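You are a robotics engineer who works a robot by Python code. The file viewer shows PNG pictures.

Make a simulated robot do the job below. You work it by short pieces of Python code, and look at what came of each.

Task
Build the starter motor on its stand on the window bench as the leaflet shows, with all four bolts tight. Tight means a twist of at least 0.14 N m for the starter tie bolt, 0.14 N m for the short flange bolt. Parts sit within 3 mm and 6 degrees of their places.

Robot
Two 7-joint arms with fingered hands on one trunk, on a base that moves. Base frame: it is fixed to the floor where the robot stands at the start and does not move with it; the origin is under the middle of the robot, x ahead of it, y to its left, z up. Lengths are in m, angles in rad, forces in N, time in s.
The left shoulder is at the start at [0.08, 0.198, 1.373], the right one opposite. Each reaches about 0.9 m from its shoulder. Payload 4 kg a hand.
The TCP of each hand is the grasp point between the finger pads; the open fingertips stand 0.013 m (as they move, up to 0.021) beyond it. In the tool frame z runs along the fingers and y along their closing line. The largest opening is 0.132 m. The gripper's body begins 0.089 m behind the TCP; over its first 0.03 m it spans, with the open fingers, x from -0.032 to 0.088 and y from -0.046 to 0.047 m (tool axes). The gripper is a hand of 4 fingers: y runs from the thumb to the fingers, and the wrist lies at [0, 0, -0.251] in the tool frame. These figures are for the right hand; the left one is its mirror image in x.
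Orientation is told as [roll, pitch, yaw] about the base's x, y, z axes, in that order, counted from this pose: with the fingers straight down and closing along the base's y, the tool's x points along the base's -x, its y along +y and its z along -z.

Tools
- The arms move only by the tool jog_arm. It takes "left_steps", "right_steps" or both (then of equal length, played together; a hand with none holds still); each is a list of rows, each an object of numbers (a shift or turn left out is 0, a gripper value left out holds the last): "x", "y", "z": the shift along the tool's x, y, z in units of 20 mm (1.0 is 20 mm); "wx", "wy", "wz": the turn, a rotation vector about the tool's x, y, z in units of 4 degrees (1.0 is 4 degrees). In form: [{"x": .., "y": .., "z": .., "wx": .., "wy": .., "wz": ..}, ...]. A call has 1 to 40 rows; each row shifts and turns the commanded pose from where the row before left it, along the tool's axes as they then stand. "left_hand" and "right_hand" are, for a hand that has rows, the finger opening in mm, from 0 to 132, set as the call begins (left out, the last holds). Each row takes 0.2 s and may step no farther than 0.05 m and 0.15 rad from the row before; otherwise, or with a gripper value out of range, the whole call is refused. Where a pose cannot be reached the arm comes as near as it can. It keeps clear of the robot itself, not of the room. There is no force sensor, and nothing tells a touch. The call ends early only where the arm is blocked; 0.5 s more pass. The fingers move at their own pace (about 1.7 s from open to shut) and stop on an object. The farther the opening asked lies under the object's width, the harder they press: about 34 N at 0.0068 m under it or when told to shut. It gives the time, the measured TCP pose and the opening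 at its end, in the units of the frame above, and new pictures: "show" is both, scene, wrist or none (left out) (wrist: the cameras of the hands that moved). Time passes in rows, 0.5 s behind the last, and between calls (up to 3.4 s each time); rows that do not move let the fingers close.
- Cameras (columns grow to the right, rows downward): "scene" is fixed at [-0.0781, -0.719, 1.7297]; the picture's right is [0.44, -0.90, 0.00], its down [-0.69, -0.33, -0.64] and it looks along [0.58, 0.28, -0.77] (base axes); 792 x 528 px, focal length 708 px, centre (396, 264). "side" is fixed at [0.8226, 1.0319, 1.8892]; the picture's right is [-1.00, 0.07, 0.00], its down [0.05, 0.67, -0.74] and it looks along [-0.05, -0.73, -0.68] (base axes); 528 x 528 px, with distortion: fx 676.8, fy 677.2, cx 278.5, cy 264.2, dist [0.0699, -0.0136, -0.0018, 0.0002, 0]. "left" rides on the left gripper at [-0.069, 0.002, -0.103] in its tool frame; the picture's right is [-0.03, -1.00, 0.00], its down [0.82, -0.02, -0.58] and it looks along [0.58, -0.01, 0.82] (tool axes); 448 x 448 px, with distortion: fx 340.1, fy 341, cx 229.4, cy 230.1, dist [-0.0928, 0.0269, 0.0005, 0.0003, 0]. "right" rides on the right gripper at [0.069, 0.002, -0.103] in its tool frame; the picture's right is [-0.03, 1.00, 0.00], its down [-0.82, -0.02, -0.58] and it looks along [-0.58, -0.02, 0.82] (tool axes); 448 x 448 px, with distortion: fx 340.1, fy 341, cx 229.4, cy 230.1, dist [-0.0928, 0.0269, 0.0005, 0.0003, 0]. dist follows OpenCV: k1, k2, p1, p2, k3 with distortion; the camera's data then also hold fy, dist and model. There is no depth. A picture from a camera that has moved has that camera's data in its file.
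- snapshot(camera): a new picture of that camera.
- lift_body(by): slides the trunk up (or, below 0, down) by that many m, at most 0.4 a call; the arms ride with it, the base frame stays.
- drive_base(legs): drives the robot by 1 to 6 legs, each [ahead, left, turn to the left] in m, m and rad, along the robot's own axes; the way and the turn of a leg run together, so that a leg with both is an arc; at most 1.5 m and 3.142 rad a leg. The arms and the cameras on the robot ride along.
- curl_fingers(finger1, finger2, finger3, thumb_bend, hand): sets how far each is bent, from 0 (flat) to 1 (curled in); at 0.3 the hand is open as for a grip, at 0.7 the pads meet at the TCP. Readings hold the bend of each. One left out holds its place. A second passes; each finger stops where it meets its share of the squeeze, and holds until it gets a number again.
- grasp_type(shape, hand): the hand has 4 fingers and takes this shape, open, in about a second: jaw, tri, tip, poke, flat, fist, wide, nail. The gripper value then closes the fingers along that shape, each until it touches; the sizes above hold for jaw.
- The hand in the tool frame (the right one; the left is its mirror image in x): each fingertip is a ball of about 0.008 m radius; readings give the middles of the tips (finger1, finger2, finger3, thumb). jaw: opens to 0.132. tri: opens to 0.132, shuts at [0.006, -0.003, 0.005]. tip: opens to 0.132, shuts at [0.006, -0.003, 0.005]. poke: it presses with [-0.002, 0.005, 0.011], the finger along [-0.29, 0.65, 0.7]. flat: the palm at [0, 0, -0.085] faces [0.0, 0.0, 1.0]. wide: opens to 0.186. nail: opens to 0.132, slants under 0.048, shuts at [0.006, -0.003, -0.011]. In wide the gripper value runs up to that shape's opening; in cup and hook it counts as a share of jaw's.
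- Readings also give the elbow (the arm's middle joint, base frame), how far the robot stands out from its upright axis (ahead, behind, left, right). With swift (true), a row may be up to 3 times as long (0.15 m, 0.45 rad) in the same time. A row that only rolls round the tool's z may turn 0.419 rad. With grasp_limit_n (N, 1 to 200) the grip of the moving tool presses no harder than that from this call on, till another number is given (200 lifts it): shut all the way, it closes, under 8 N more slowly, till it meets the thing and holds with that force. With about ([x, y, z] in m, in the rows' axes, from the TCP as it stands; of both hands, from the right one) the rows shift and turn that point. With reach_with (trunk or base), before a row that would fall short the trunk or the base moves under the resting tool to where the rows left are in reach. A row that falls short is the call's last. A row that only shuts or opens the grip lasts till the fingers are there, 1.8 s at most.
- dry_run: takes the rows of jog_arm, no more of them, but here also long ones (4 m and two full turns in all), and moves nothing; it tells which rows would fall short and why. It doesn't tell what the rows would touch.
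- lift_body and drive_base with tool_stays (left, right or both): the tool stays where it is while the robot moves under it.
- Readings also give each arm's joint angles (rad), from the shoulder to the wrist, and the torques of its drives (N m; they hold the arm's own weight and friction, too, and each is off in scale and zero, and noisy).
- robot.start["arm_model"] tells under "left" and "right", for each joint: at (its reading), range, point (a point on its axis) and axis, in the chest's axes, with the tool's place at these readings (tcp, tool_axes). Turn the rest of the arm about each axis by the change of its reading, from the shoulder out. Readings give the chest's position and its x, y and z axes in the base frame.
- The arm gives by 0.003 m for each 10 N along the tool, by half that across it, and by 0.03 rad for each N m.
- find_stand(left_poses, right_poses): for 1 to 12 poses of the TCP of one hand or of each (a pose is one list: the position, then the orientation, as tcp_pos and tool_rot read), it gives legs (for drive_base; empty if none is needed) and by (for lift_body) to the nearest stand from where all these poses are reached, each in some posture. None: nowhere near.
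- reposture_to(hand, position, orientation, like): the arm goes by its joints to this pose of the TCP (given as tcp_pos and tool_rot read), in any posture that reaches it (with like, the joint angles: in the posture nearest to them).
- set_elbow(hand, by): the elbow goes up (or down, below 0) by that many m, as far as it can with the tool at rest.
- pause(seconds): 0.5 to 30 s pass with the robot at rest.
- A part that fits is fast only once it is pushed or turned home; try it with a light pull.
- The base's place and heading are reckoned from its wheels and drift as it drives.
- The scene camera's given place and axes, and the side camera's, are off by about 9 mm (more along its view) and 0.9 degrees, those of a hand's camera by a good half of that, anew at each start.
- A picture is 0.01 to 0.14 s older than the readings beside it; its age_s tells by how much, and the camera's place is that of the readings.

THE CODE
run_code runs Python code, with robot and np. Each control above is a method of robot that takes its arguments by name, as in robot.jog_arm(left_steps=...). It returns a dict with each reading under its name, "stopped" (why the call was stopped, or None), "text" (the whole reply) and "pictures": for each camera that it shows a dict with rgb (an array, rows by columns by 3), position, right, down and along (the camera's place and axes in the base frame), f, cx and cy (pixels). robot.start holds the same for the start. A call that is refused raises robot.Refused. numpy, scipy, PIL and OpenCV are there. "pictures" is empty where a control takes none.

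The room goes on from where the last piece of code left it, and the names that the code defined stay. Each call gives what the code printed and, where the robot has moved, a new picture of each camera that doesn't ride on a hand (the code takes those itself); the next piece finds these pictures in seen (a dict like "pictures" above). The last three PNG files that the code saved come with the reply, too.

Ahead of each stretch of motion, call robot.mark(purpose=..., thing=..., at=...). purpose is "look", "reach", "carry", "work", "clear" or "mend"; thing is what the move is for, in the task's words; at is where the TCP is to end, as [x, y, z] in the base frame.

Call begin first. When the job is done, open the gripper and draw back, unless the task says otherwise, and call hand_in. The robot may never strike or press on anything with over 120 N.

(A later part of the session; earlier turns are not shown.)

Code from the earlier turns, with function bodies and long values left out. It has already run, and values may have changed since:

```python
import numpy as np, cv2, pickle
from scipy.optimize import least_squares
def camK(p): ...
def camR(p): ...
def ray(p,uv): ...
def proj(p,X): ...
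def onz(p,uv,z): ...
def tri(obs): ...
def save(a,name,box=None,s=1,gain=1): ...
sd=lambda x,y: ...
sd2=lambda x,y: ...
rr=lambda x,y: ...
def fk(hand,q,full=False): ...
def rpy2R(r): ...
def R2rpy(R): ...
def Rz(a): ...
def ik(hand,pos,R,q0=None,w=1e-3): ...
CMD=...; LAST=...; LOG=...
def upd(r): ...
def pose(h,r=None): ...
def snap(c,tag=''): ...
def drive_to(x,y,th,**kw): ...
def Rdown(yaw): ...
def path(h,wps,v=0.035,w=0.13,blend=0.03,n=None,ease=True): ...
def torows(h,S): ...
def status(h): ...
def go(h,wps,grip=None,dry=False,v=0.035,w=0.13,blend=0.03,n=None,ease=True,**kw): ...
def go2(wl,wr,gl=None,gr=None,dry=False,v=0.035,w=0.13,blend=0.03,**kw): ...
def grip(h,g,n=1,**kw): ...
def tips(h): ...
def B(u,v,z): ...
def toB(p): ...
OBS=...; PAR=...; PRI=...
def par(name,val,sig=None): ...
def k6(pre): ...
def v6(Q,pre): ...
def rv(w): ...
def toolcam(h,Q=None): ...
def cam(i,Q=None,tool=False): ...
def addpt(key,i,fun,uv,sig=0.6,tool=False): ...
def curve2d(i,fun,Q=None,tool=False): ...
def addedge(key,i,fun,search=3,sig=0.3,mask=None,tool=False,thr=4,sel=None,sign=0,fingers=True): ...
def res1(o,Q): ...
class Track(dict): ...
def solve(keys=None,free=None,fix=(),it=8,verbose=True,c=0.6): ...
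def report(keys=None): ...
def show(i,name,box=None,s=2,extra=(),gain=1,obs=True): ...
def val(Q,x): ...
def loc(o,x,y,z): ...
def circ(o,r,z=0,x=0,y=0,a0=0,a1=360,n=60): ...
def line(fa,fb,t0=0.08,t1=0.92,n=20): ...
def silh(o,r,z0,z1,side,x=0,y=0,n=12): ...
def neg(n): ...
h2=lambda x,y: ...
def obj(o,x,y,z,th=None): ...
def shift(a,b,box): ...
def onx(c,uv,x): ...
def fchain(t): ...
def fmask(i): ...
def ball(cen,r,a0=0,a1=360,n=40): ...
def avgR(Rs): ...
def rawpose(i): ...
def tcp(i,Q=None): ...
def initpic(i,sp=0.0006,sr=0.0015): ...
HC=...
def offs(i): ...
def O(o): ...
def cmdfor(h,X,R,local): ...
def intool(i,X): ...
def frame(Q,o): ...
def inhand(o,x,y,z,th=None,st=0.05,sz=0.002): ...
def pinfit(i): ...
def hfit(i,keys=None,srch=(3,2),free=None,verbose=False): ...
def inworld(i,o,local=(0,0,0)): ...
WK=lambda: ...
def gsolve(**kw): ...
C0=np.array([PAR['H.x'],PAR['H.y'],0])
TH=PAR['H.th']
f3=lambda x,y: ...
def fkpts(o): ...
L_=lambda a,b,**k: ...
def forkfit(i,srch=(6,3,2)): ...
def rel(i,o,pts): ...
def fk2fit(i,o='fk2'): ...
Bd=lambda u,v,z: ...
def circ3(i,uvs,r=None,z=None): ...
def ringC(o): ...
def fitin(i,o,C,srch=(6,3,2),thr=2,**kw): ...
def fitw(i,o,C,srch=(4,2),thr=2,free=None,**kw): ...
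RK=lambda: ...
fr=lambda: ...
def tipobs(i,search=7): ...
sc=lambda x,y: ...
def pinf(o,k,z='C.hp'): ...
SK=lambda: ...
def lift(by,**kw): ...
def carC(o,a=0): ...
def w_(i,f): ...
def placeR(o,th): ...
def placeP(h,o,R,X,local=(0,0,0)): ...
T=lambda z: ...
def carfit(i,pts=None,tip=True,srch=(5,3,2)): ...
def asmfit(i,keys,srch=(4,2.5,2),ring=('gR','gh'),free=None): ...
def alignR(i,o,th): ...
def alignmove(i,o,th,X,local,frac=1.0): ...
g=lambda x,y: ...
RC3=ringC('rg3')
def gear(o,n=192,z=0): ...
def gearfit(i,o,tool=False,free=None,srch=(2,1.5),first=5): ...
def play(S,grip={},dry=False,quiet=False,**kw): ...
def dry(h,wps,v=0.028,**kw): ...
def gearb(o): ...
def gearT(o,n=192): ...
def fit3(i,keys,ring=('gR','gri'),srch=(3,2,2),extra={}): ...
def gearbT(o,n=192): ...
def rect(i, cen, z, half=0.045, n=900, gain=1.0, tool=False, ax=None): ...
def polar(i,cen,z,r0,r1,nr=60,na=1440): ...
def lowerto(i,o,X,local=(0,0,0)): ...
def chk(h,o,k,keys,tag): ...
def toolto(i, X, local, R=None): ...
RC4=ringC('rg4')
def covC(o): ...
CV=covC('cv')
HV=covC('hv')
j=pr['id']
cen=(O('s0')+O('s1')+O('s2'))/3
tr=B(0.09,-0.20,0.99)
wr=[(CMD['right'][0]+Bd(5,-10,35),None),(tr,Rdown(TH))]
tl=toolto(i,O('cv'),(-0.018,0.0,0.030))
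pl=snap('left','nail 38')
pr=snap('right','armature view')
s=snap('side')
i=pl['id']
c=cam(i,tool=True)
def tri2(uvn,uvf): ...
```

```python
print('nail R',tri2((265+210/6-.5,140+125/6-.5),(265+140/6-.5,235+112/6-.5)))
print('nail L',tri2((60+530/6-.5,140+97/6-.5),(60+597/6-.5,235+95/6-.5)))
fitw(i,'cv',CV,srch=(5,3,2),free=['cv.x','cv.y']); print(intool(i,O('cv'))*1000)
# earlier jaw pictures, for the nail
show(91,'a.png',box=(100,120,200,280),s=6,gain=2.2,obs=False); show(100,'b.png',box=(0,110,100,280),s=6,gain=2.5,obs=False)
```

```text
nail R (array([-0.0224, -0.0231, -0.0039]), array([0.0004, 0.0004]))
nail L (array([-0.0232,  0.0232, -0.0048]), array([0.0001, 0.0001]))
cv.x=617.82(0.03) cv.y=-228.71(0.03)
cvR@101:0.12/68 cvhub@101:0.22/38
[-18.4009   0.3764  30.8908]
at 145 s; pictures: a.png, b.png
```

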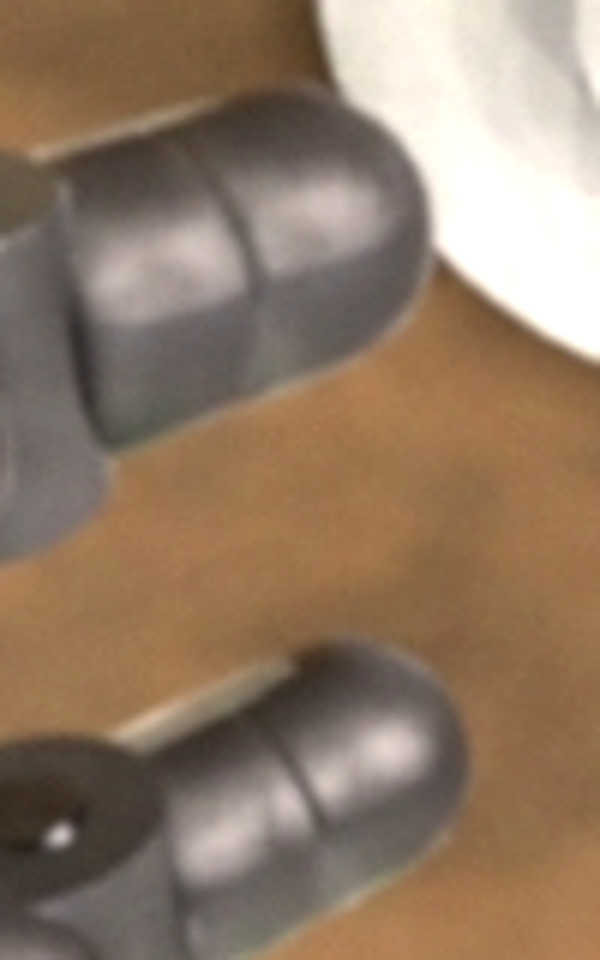

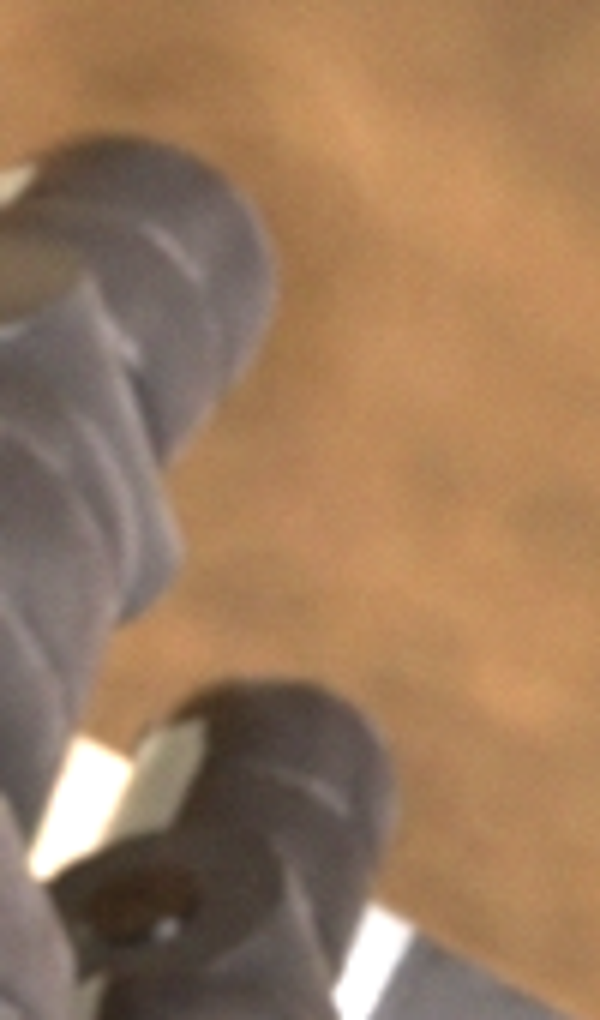

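```python
tl=toolto(i,O('cv'),(-0.018,0.0,-0.0027)); print((tl-CMD['left'][0])*1000)
robot.mark(purpose='reach',thing='cover plate',at=[float(x) for x in tl])
t0_=LAST['left_joint torques']
r=go('left',[(tl,None)],v=0.008); print(t0_,LAST['left_joint torques']); tips('left')
pl=snap('left','nail down'); i=pl['id']; initpic(i)
inhand('hv',-0.018,0.0,-0.002,st=0.004,sz=0.003); fitin(i,'hv',HV,srch=(6,3,2))
show(i,'a.png',s=2,gain=1.2)
```

```text
[  0.0758   0.5114 -33.5914]
left pos [ 0.6021 -0.2373  0.7592] rpy [0.001 0.001 0.496] | meas-cmd mm [-1.4 -0.9  1. ] mrad [0.4 1.4 0.9] w 0.0382 t 146.8
[-0.8, 3.98, 8.57, 5.83, 0.02, -0.06, -0.02] [-0.71, 3.68, 8.03, 5.52, 0.03, -0.18, -0.01]
tips [[-17.9, 27.1, -11.1], [17.2, 27.0, -10.8], [17.5, -27.1, -11.0], [-18.2, -27.5, -10.9]] [0.63, 0.63, 0.63, 0.48] nail
hv.tx=0.87(2.59) hv.ty=-2.48(2.27) hv.x=-17.78(0.04) hv.y=-0.77(0.03) hv.z=-2.54(0.09)
hvR@104:0.14/62 hvhub@104:0.34/34
at 147 s; pictures: scene, side, a.png
```

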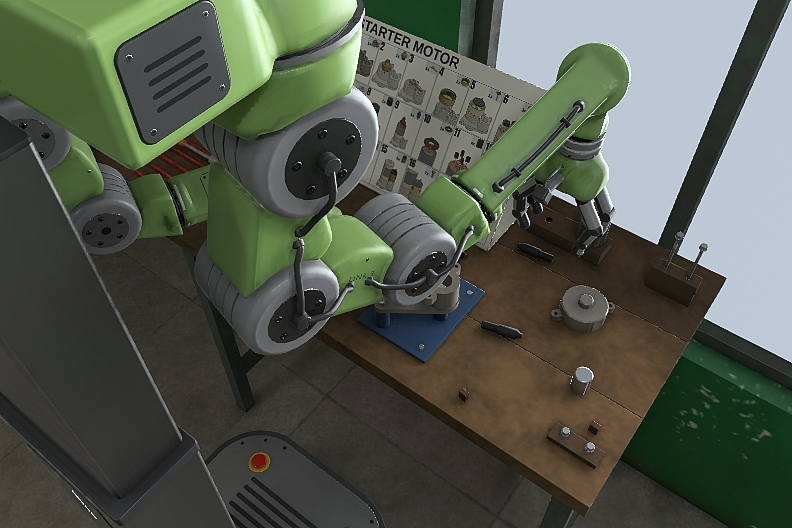

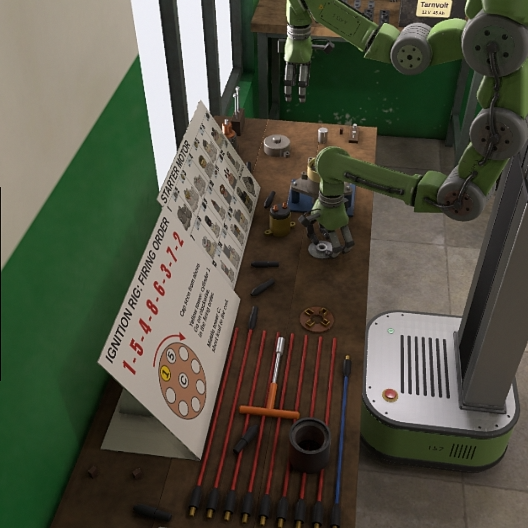

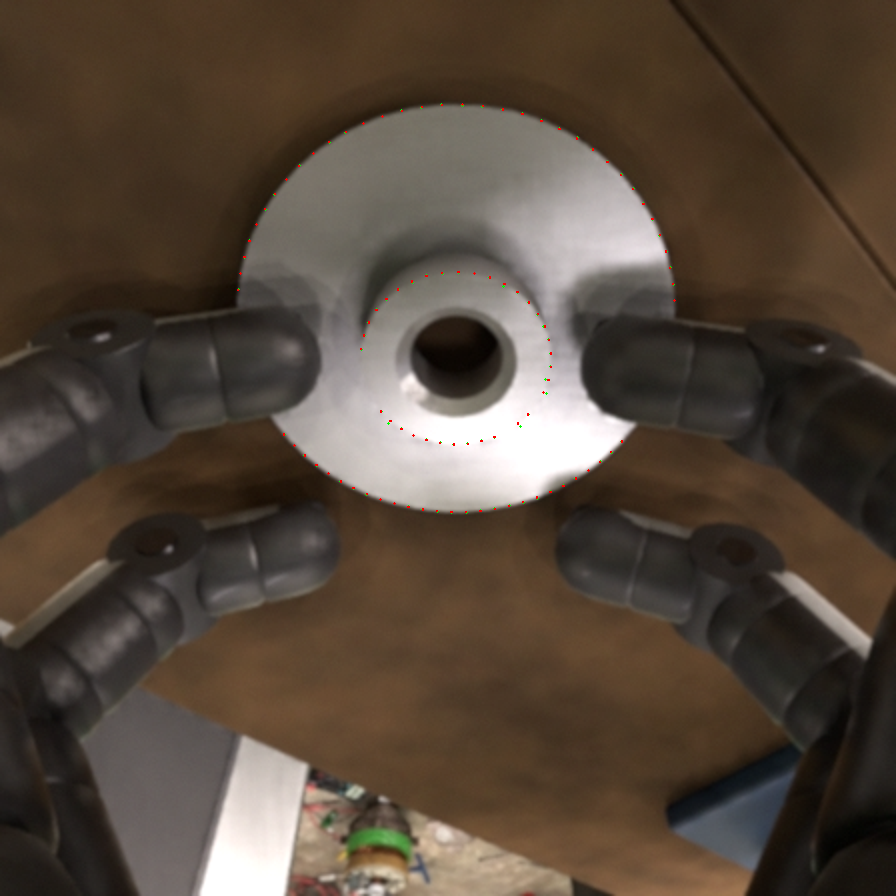

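```python
tl=CMD['left'][0]+[0,0,-0.0022]
r=go('left',[(tl,None)],n=1); print(LAST['left_joint torques']); tips('left')
pl=snap('left','nail down2'); i=pl['id']; initpic(i); PRI.pop('hv.z'); fitin(i,'hv',HV,srch=(4,2))
r=grip('left',0,n=7,grasp_limit_n=7); print(LAST['left_joint torques'])
pl=snap('left','nail shut'); i=pl['id']; initpic(i); fitin(i,'hv',HV,srch=(4,2))
show(i,'a.png',s=2,gain=1.2)
```

```text
left pos [ 0.6022 -0.2362  0.7596] rpy [-0.002  0.     0.497] | meas-cmd mm [-1.3  0.2  3.6] mrad [-1.8 -1.   1.9] w 0.0387 t 147.4
[0.0, 3.24, 6.64, 4.28, -0.22, -0.48, -0.08]
tips [[-18.3, 26.9, -11.7], [17.2, 27.0, -10.8], [17.5, -27.1, -11.0], [-18.2, -27.5, -10.9]] [0.63, 0.63, 0.63, 0.48] nail
hv.tx=-0.42(2.60) hv.ty=0.54(2.36) hv.x=-17.75(0.04) hv.y=-0.25(0.03) hv.z=-3.36(0.09)
hvR@105:0.12/62 hvhub@105:0.44/33
left pos [ 0.6019 -0.2378  0.7599] rpy [-0.001 -0.001  0.496] | meas-cmd mm [-1.6 -1.4  3.9] mrad [-0.4 -1.4  0.9] w 0.0163 t 149.3
tips [[-17.8, 21.0, -12.1], [18.4, 11.9, -11.1], [18.1, -8.6, -10.2], [-18.0, -18.6, -12.3]] [0.68, 0.73, 0.75, 0.52]
[-0.2, 2.83, 6.69, 4.45, -0.2, -0.17, 0.02]
hv.tx=-0.73(2.77) hv.ty=-0.29(2.49) hv.x=-19.46(0.04) hv.y=0.71(0.03) hv.z=-3.59(0.08)
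hvR@106:0.17/56 hvhub@106:0.43/18
at 149 s; pictures: scene, side, a.png
```

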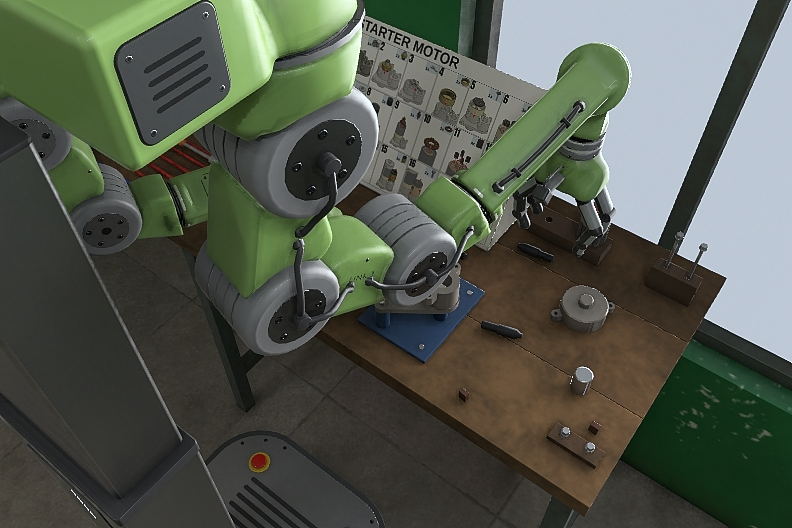

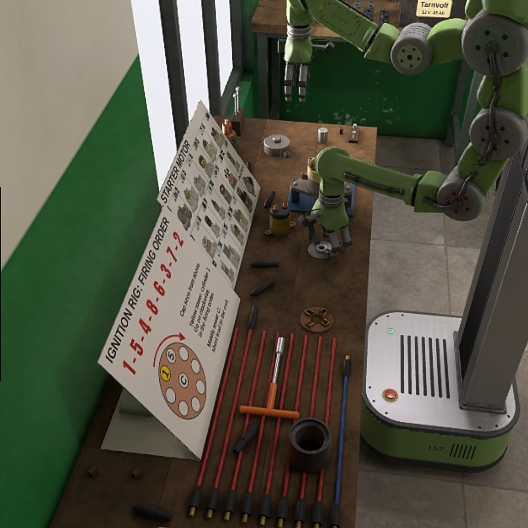

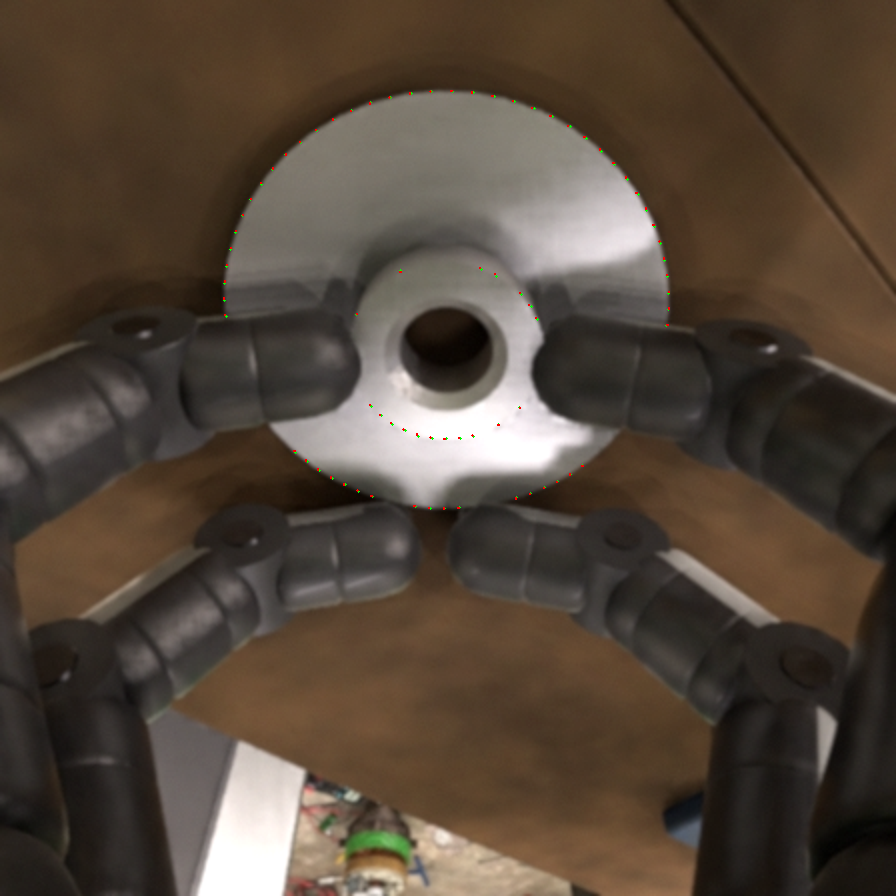

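```python
c0,R_=CMD['left']
S=[(c0+[0,0,z],R_) for z in (0.0008,0.0014,0.0014,0.0014,0.004,0.009,0.014,0.018)]
robot.mark(purpose='carry',thing='cover plate',at=[float(x) for x in B(0,0,0.90)])
r=play({'left':S},grasp_limit_n=14); tips('left'); print(LAST['left_joint torques'])
pl=snap('left','cover lifted2'); i=pl['id']; initpic(i); PRI['hv.tx']=(0,0.1); PRI['hv.ty']=(0,0.1); fitin(i,'hv',HV,srch=(6,3,2))
show(i,'a.png',s=2,gain=1.2)
```

```text
left pos [ 0.6026 -0.2371  0.7753] rpy [0.    0.003 0.496] | meas-cmd mm [-0.9 -0.7  1.3] mrad [-1.4  2.6  0.9] w 0.0108 t 151.4
tips [[-18.3, 19.9, -11.2], [17.6, 7.5, -11.8], [18.0, -3.4, -11.7], [-18.1, -18.2, -10.7]] [0.69, 0.75, 0.77, 0.53] nail
[-0.43, 4.9, 8.87, 5.91, 0.03, -0.08, -0.06]
hv.tx=-43.15(3.88) hv.ty=33.09(2.98) hv.x=-19.05(0.04) hv.y=1.11(0.03) hv.z=-1.69(0.09)
hvR@107:0.16/54 hvhub@107:0.45/19
at 151 s; pictures: scene, side, a.png
```

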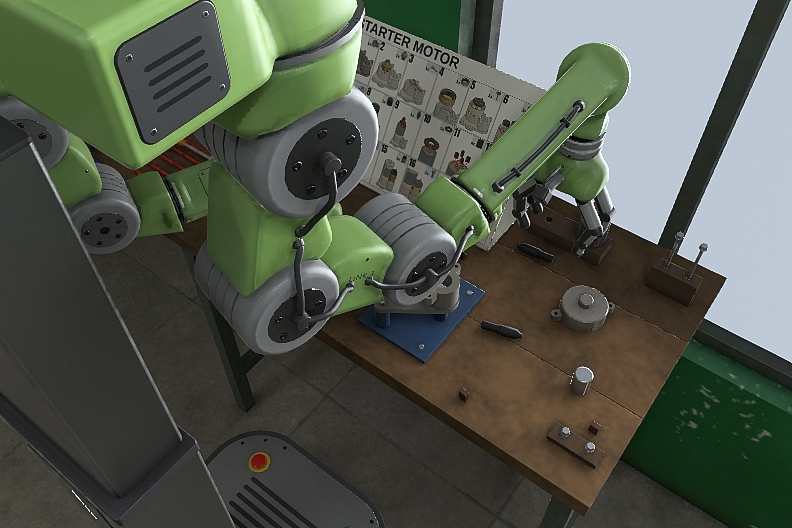

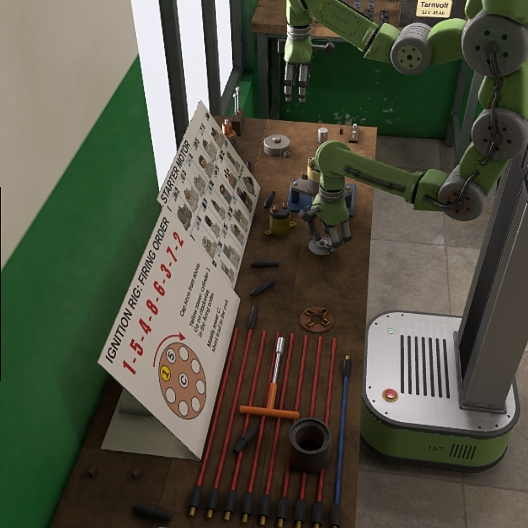

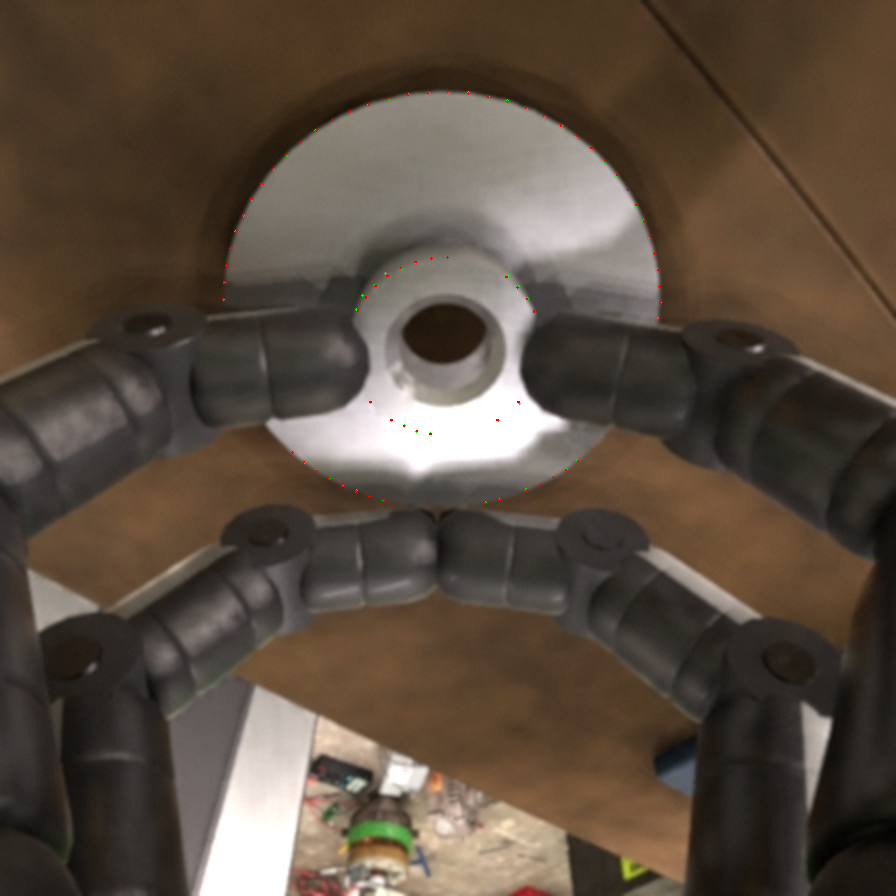

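```python
r=upd(robot.pause(seconds=1.0))
pl=snap('left','cover lifted3'); i=pl['id']; initpic(i); fitin(i,'hv',HV,srch=(4,2)); tips('left')
```

```text
hv.tx=-196.61(6.77) hv.ty=22.81(3.83) hv.x=-18.64(0.04) hv.y=1.02(0.06) hv.z=0.73(0.16)
hvR@108:0.20/38 hvhub@108:0.18/12
tips [[-17.4, 19.9, -10.8], [17.6, 7.5, -11.8], [18.0, -3.4, -11.7], [-17.7, -16.9, -9.5]] [0.69, 0.75, 0.77, 0.54] nail
at 152 s; pictures: scene, side
```

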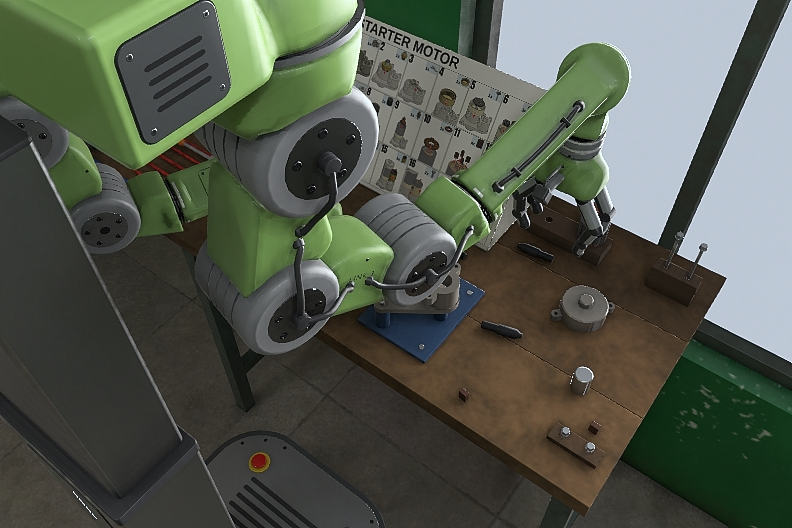

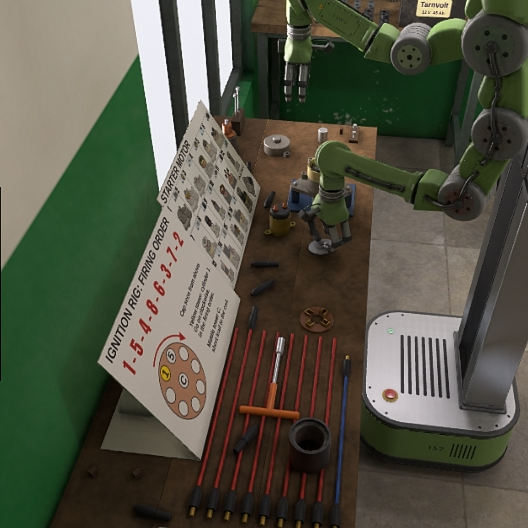

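```python
show(i,'b.png',s=2,gain=1.2)
pl=snap('left','cover state'); i=pl['id']; initpic(i); tips('left'); print(LAST['t'])
show(i,'a.png',s=2,gain=1.2,extra=[(HV['R'],True)])
```

```text
tips [[-17.4, 19.9, -10.8], [17.6, 7.5, -11.8], [18.0, -3.4, -11.7], [-17.7, -16.9, -9.5]] [0.69, 0.75, 0.77, 0.54] nail
152.4
at 152 s; pictures: b.png, a.png
```

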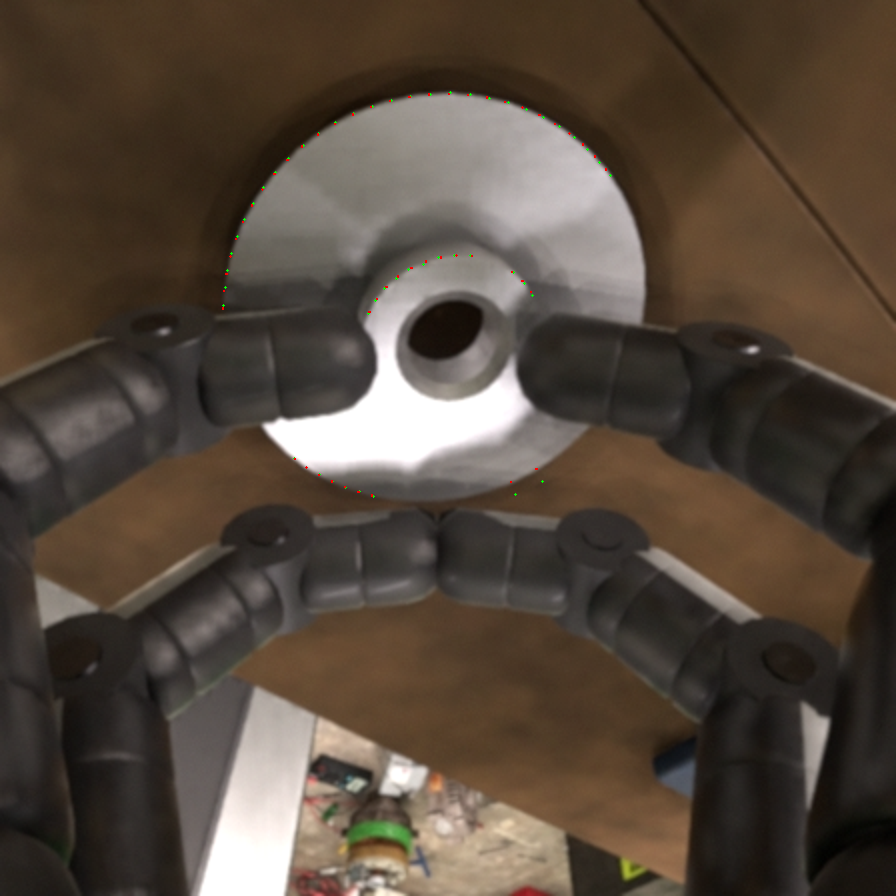

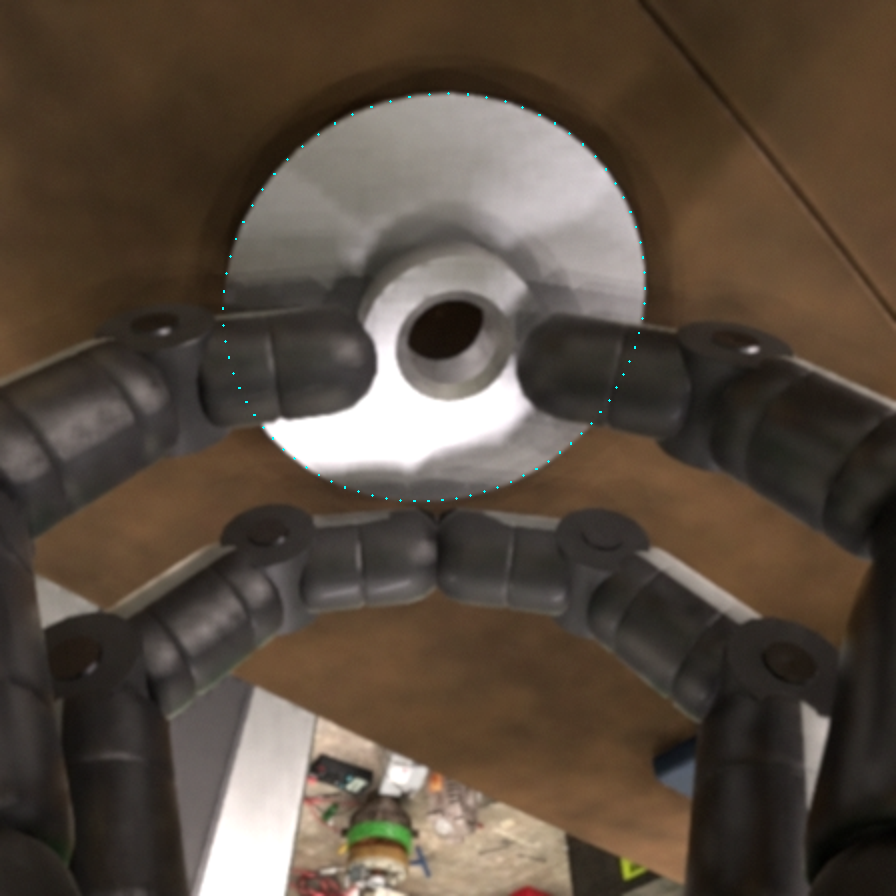

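```python
r=upd(robot.pause(seconds=2.0))
pl=snap('left','cover lifted4'); i=pl['id']; initpic(i); PRI['hv.tx']=(PAR['hv.tx'],0.1); fitin(i,'hv',{'R':HV['R']},srch=(5,3,2)); tips('left')
print('centre',inworld(i,'hv'),'low side',min(inworld(i,'hv',(0.0342*np.cos(a),0.0342*np.sin(a),-0.0027))[2] for a in np.linspace(0,6.28,36)))
show(i,'a.png',s=2,gain=1.2)
```

```text
hv.tx=-192.24(6.12) hv.ty=31.75(6.05) hv.x=-18.64(0.04) hv.y=0.99(0.06) hv.z=0.90(0.19)
hvR@110:0.12/59
tips [[-17.4, 19.9, -10.8], [17.6, 7.5, -11.8], [18.0, -3.4, -11.7], [-17.7, -16.9, -9.5]] [0.69, 0.75, 0.77, 0.54] nail
centre [ 0.6191 -0.2267  0.7748] low side 0.7655076332008937
at 154 s; pictures: scene, side, a.png
```

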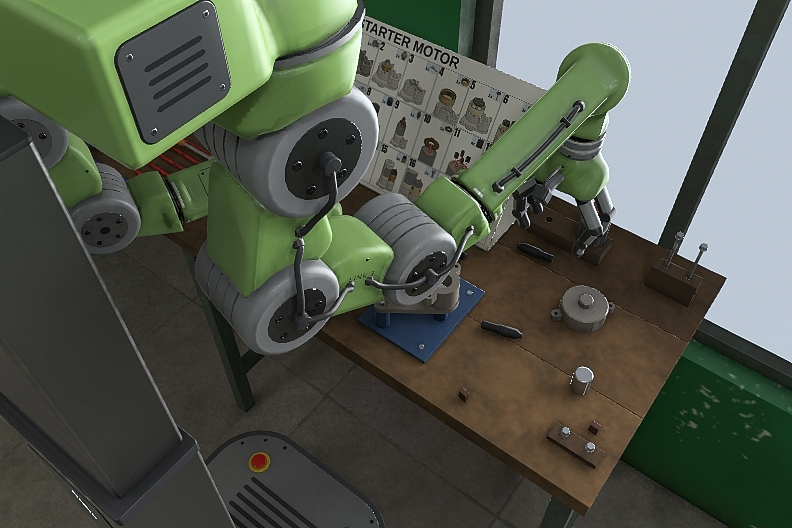

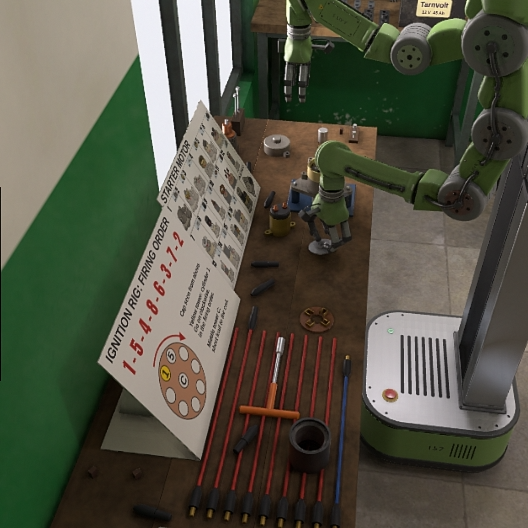

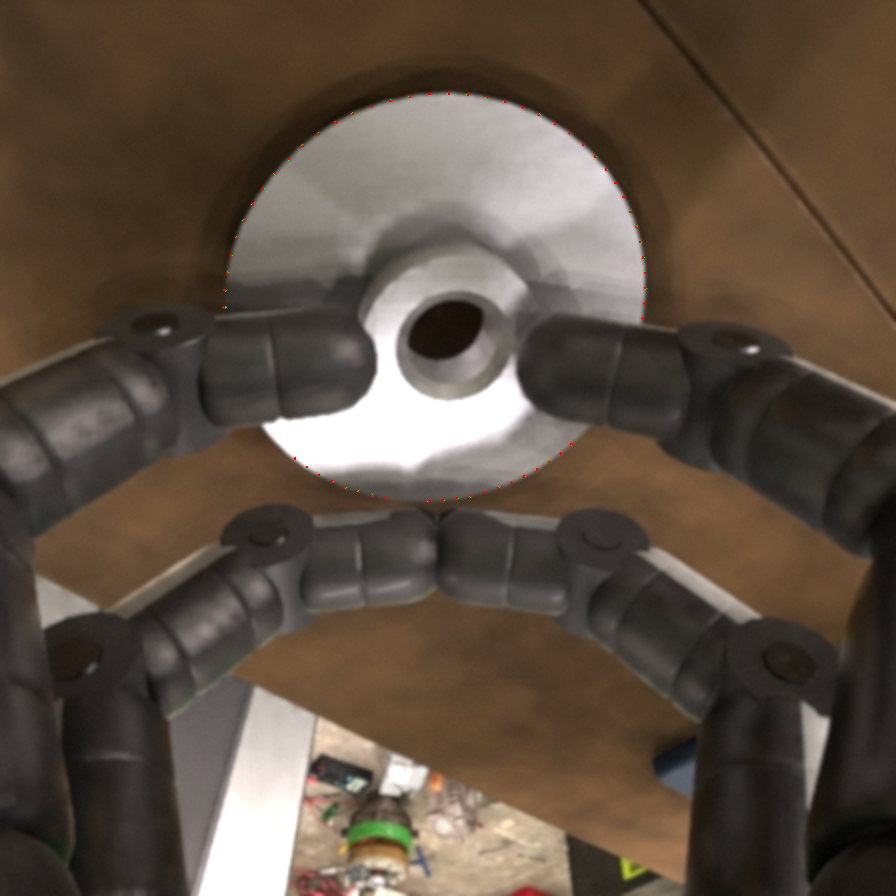

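```python
X=np.array([PAR['rg3.x'],PAR['rg3.y'],0.9035])
tl,RL=alignmove(i,'hv',None,X,(0,0,0)); print(toB(tl),R2rpy(RL))
c0=CMD['left'][0]
wl=[(c0+Bd(0,-5,70),None),(c0+Bd(5,-50,150),RL),(tl+Bd(0,25,16),RL),(tl,RL)]
dry('left',wl,v=0.018)
robot.mark(purpose='carry',thing='cover plate',at=[float(x) for x in tl])
r=go('left',wl,v=0.018,blend=0.045); tips('left')
pl=snap('left','cover hover'); i=pl['id']; initpic(i); fitin(i,'hv',{'R':HV['R']},srch=(4,2))
show(i,'a.png',s=2,gain=1.1,extra=[RC3['gR']])
```

```text
[-0.0129 -0.0128  0.9023] [-0.1921 -0.034   0.4984]
22 every row is in reach
left pos [ 0.5853 -0.4218  0.9049] rpy [-0.188 -0.032  0.498] | meas-cmd mm [-0.4 -0.1  2.6] mrad [ 2.6  3.7 -0.2] w 0.0097 t 159.9
tips [[-17.4, 19.9, -10.8], [17.6, 7.5, -11.8], [18.0, -3.4, -11.7], [-19.4, -16.9, -10.0]] [0.69, 0.75, 0.77, 0.54] nail
hv.tx=-188.66(9.76) hv.ty=53.20(8.63) hv.x=-19.80(0.04) hv.y=0.87(0.07) hv.z=0.49(0.22)
hvR@111:0.32/36
at 160 s; pictures: scene, side, a.png
```

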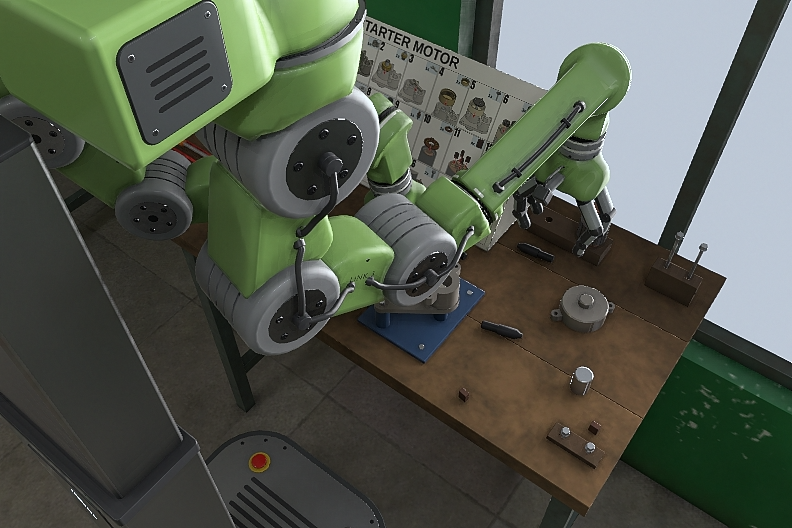

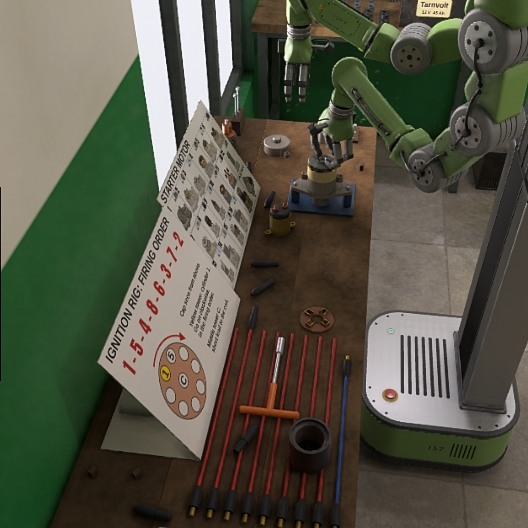

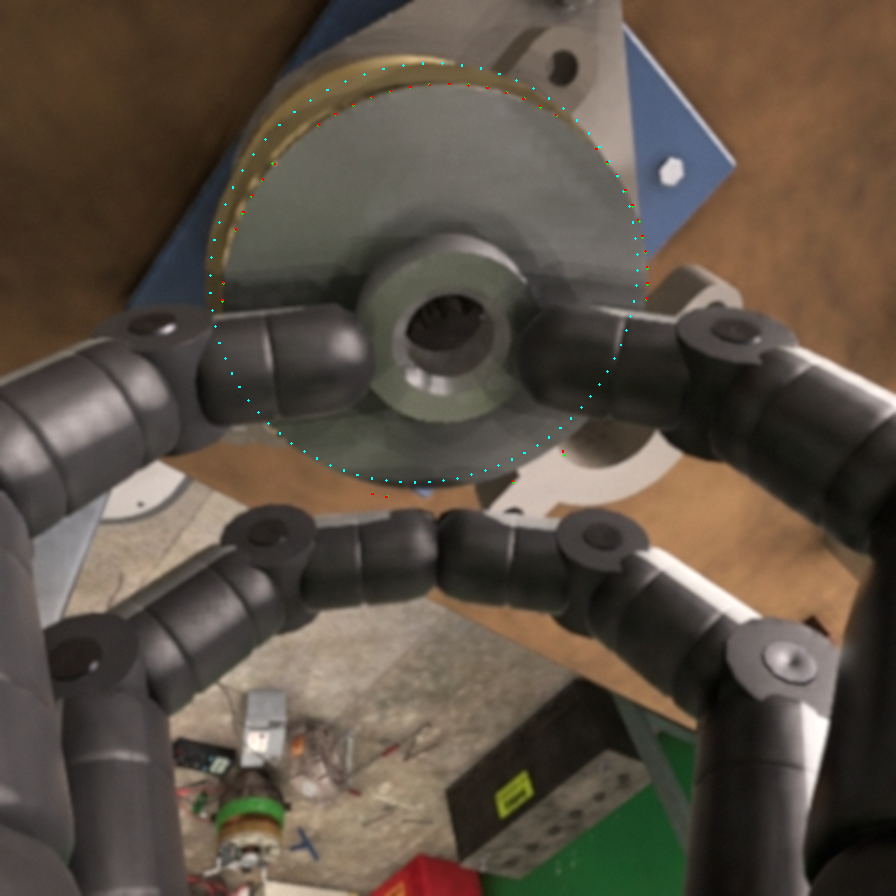

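```python
addpt('hvb',i,loc('hv',0,0,0),(0,0),tool=True); OBS.pop(('hvb',i))
def fitpts(i,o,groups,tool=True,free=None):
    # groups: list of (curve, [pixels]) ; point-to-curve fit
    names=[n for n in PAR if n.startswith(o+'.')] if free is None else free
    def f(x):
        Q=dict(PAR); Q.update(zip(names,x)); out=[]
        for cv,uvs in groups:
            c=curve2d(i,cv,Q,tool)
            for uv in uvs:
                d=np.linalg.norm(c-uv,axis=1); k=int(np.argmin(d)); t=c[min(k+1,len(c)-1)]-c[max(k-1,0)]; t/=np.linalg.norm(t)
                out.append((uv[0]-c[k][0])*t[1]-(uv[1]-c[k][1])*t[0])
        return np.r_[out,[(Q[n]-PRI[n][0])/PRI[n][1]*0.5 for n in names if n in PRI]]
    s=least_squares(f,[PAR[n] for n in names],x_scale=1e-3,diff_step=1e-4); PAR.update(zip(names,s.x)); print(dict(zip(names,np.round(s.x*1000,2))),np.round(s.fun,2))
fitpts(i,'hv',[(circ('hv','cv.R',n=360),[h2(*p) for p in[(440,85),(330,118),(236,230),(223,285),(600,148),(647,282),(430,487),(350,474),(300,443),(500,473),(550,441)]])])
par('V.rc',0.0089); HV2={'R':HV['R'],'hub':HV['hub'],'ch':circ('hv','V.rc','V.h',n=24)}
for s in (2.5,2):
    for k,f in HV2.items(): addedge('hv'+k,i,f,search=s,thr=1.5,tool=True)
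    solve([('hv'+k,i) for k in HV2],free=['hv','V.rc'])
for s in (5,3,2):
    for k in ['hF','eF','r3','r4','lF1','lF-1']: addedge(k,i,HC[k],search=s,sel=(lambda uv: (uv[:,1]<52)|(uv[:,1]>222)))
    addedge('rg3gR',i,RC3['gR'],search=s,sel=lambda uv:(uv[:,0]<245)&(uv[:,1]<150))
    ks=[k for k in OBS if k[1]==i and not OBS[k]['tool']]; solve(ks,free=['p%d'%i],verbose=False)
report(ks); print(v6(PAR,'p%d'%i)*1000,offs(i))
print('cover',toB(inworld(i,'hv'))*1000,'axis',toB(inworld(i,'hv',(0,0,1)))-toB(inworld(i,'hv')),'ring',toB(O('rg3'))*1000)
show(i,'a.png',box=(90,0,380,280),s=3.5,gain=1.3)
```

```text
{'hv.x': np.float64(-19.89), 'hv.y': np.float64(0.94), 'hv.z': np.float64(1.79), 'hv.tx': np.float64(-183.64), 'hv.ty': np.float64(-39.06)} [ 0.34  0.11 -0.06 -0.63 -0.28 -0.22 -1.11 -0.47  1.59 -1.04  1.77  0.06 -0.2 ]
V.rc=9.04(0.03) hv.tx=-170.48(3.62) hv.ty=-32.25(2.69) hv.x=-19.84(0.05) hv.y=1.18(0.03) hv.z=0.77(0.11)
V.rc=9.04(0.03) hv.tx=-170.45(3.49) hv.ty=-31.36(2.66) hv.x=-19.84(0.05) hv.y=1.22(0.03) hv.z=0.76(0.11)
hF@111:0.31/12 eF@111:0.25/8 r3@111:0.17/10 r4@111:0.24/11 lF1@111:0.21/6 rg3gR@111:0.34/15
[ 0.2918 -0.8267 -0.3757 -1.7331  0.1512  0.0088] (array([ 0.0003, -0.0004,  0.0015]), array([0.0017, 0.0031, 0.0014]))
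cover [  1.9522   0.5226 903.4815] axis [-0.0603 -0.0268  0.9978] ring [  0.5576  -0.2688 891.1   ]
at 160 s; pictures: a.png
```

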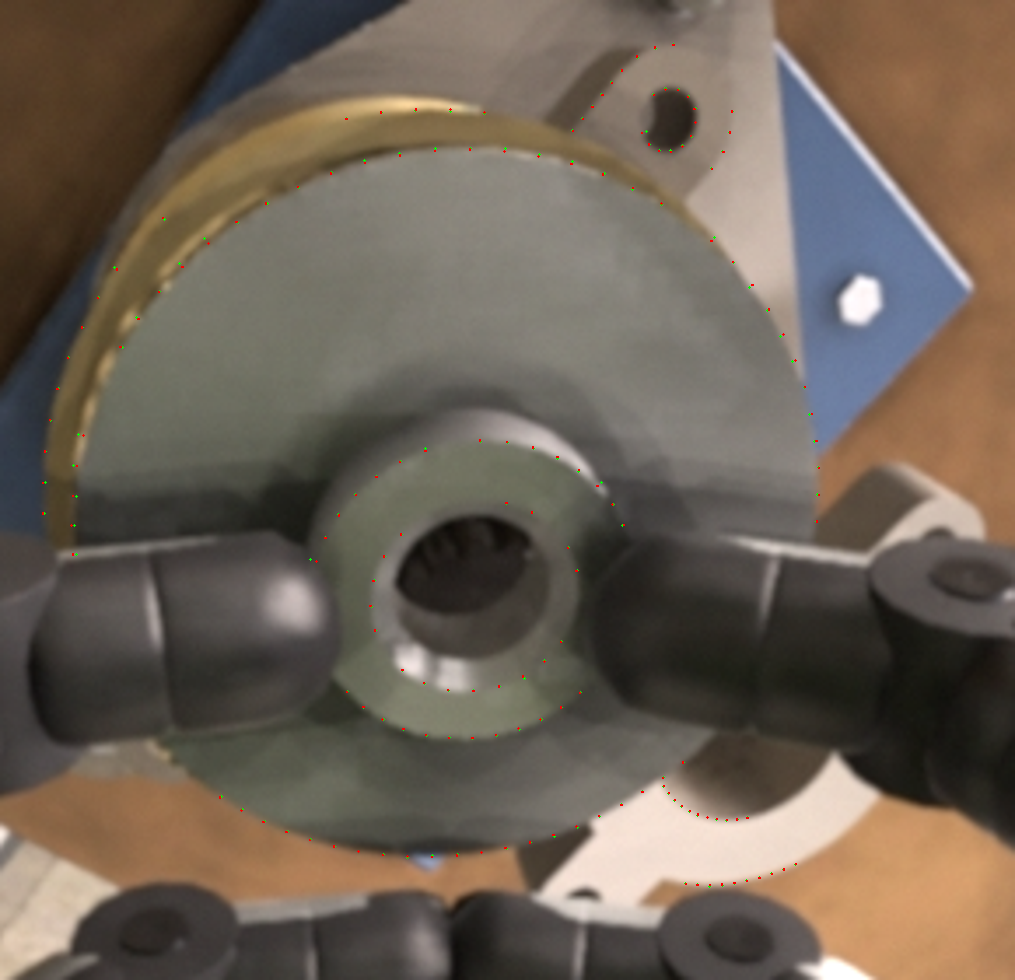

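```python
X=np.array([PAR['rg3.x'],PAR['rg3.y'],0.8895])+Bd(-0.1,0.05,0)
tl,RL=alignmove(i,'hv',None,X,(0,0,0)); print((tl-CMD['left'][0])*1000,R2rpy(RL))
robot.mark(purpose='carry',thing='cover plate',at=[float(x) for x in tl])
r=go('left',[(tl+[0,0,0.008],RL),(tl,RL)],v=0.004,w=0.04,blend=0.003); tips('left'); print(LAST['left_joint torques'],LOG[i]['read']['left_joint torques'])
pl=snap('left','cover low'); i=pl['id']; initpic(i)
for s in (4,2.5,2):
    for k,f in HV2.items(): addedge('hv'+k,i,f,search=s,thr=1.5,tool=True)
    solve([('hv'+k,i) for k in HV2],free=['hv'],verbose=s==2)
for s in (5,3,2):
    for k in ['hF','eF','r3','r4','lF1','lF-1']: addedge(k,i,HC[k],search=s)
    ks=[k for k in OBS if k[1]==i and not OBS[k]['tool']]; solve(ks,free=['p%d'%i],verbose=False)
report(ks); print(v6(PAR,'p%d'%i)*1000,offs(i))
print('cover',toB(inworld(i,'hv'))*1000,'axis',toB(inworld(i,'hv',(0,0,1)))-toB(inworld(i,'hv')),'ring',toB(O('rg3'))*1000)
show(i,'a.png',box=(90,0,380,280),s=3.5,gain=1.3,extra=[RC3['gR']])
```

```text
[ -1.5516  -0.4113 -12.7445] [-0.1736  0.0293  0.4983]
left pos [ 0.5834 -0.422   0.8901] rpy [-0.173  0.027  0.498] | meas-cmd mm [-0.8  0.1  0.6] mrad [ 1.6 -1.8 -0.3] w 0.0097 t 161.4
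tips [[-17.4, 19.9, -10.8], [17.6, 7.5, -11.8], [18.0, -3.4, -11.7], [-19.4, -16.9, -10.0]] [0.69, 0.75, 0.77, 0.54] nail
[-1.41, 7.68, 10.53, 5.75, 0.38, 0.29, -0.05] [-0.44, 7.7, 11.21, 6.47, 0.05, -0.28, -0.08]
hv.tx=-172.33(3.44) hv.ty=-22.44(2.73) hv.x=-19.84(0.05) hv.y=1.19(0.03) hv.z=0.76(0.10)
hF@112:0.13/14 eF@112:0.20/6 r3@112:0.24/5 r4@112:0.20/9 lF1@112:0.08/6 lF-1@112:0.07/4
[ 1.021  -0.4299  0.7131 -0.6909  0.0028  1.2493] (array([-0.0006, -0.0005,  0.0011]), array([ 0.0003, -0.0008,  0.0019]))
cover [ -0.3525  -0.5189 889.1417] axis [0.0038 0.005  1.    ] ring [  0.5576  -0.2688 891.1   ]
at 161 s; pictures: scene, side, a.png
```

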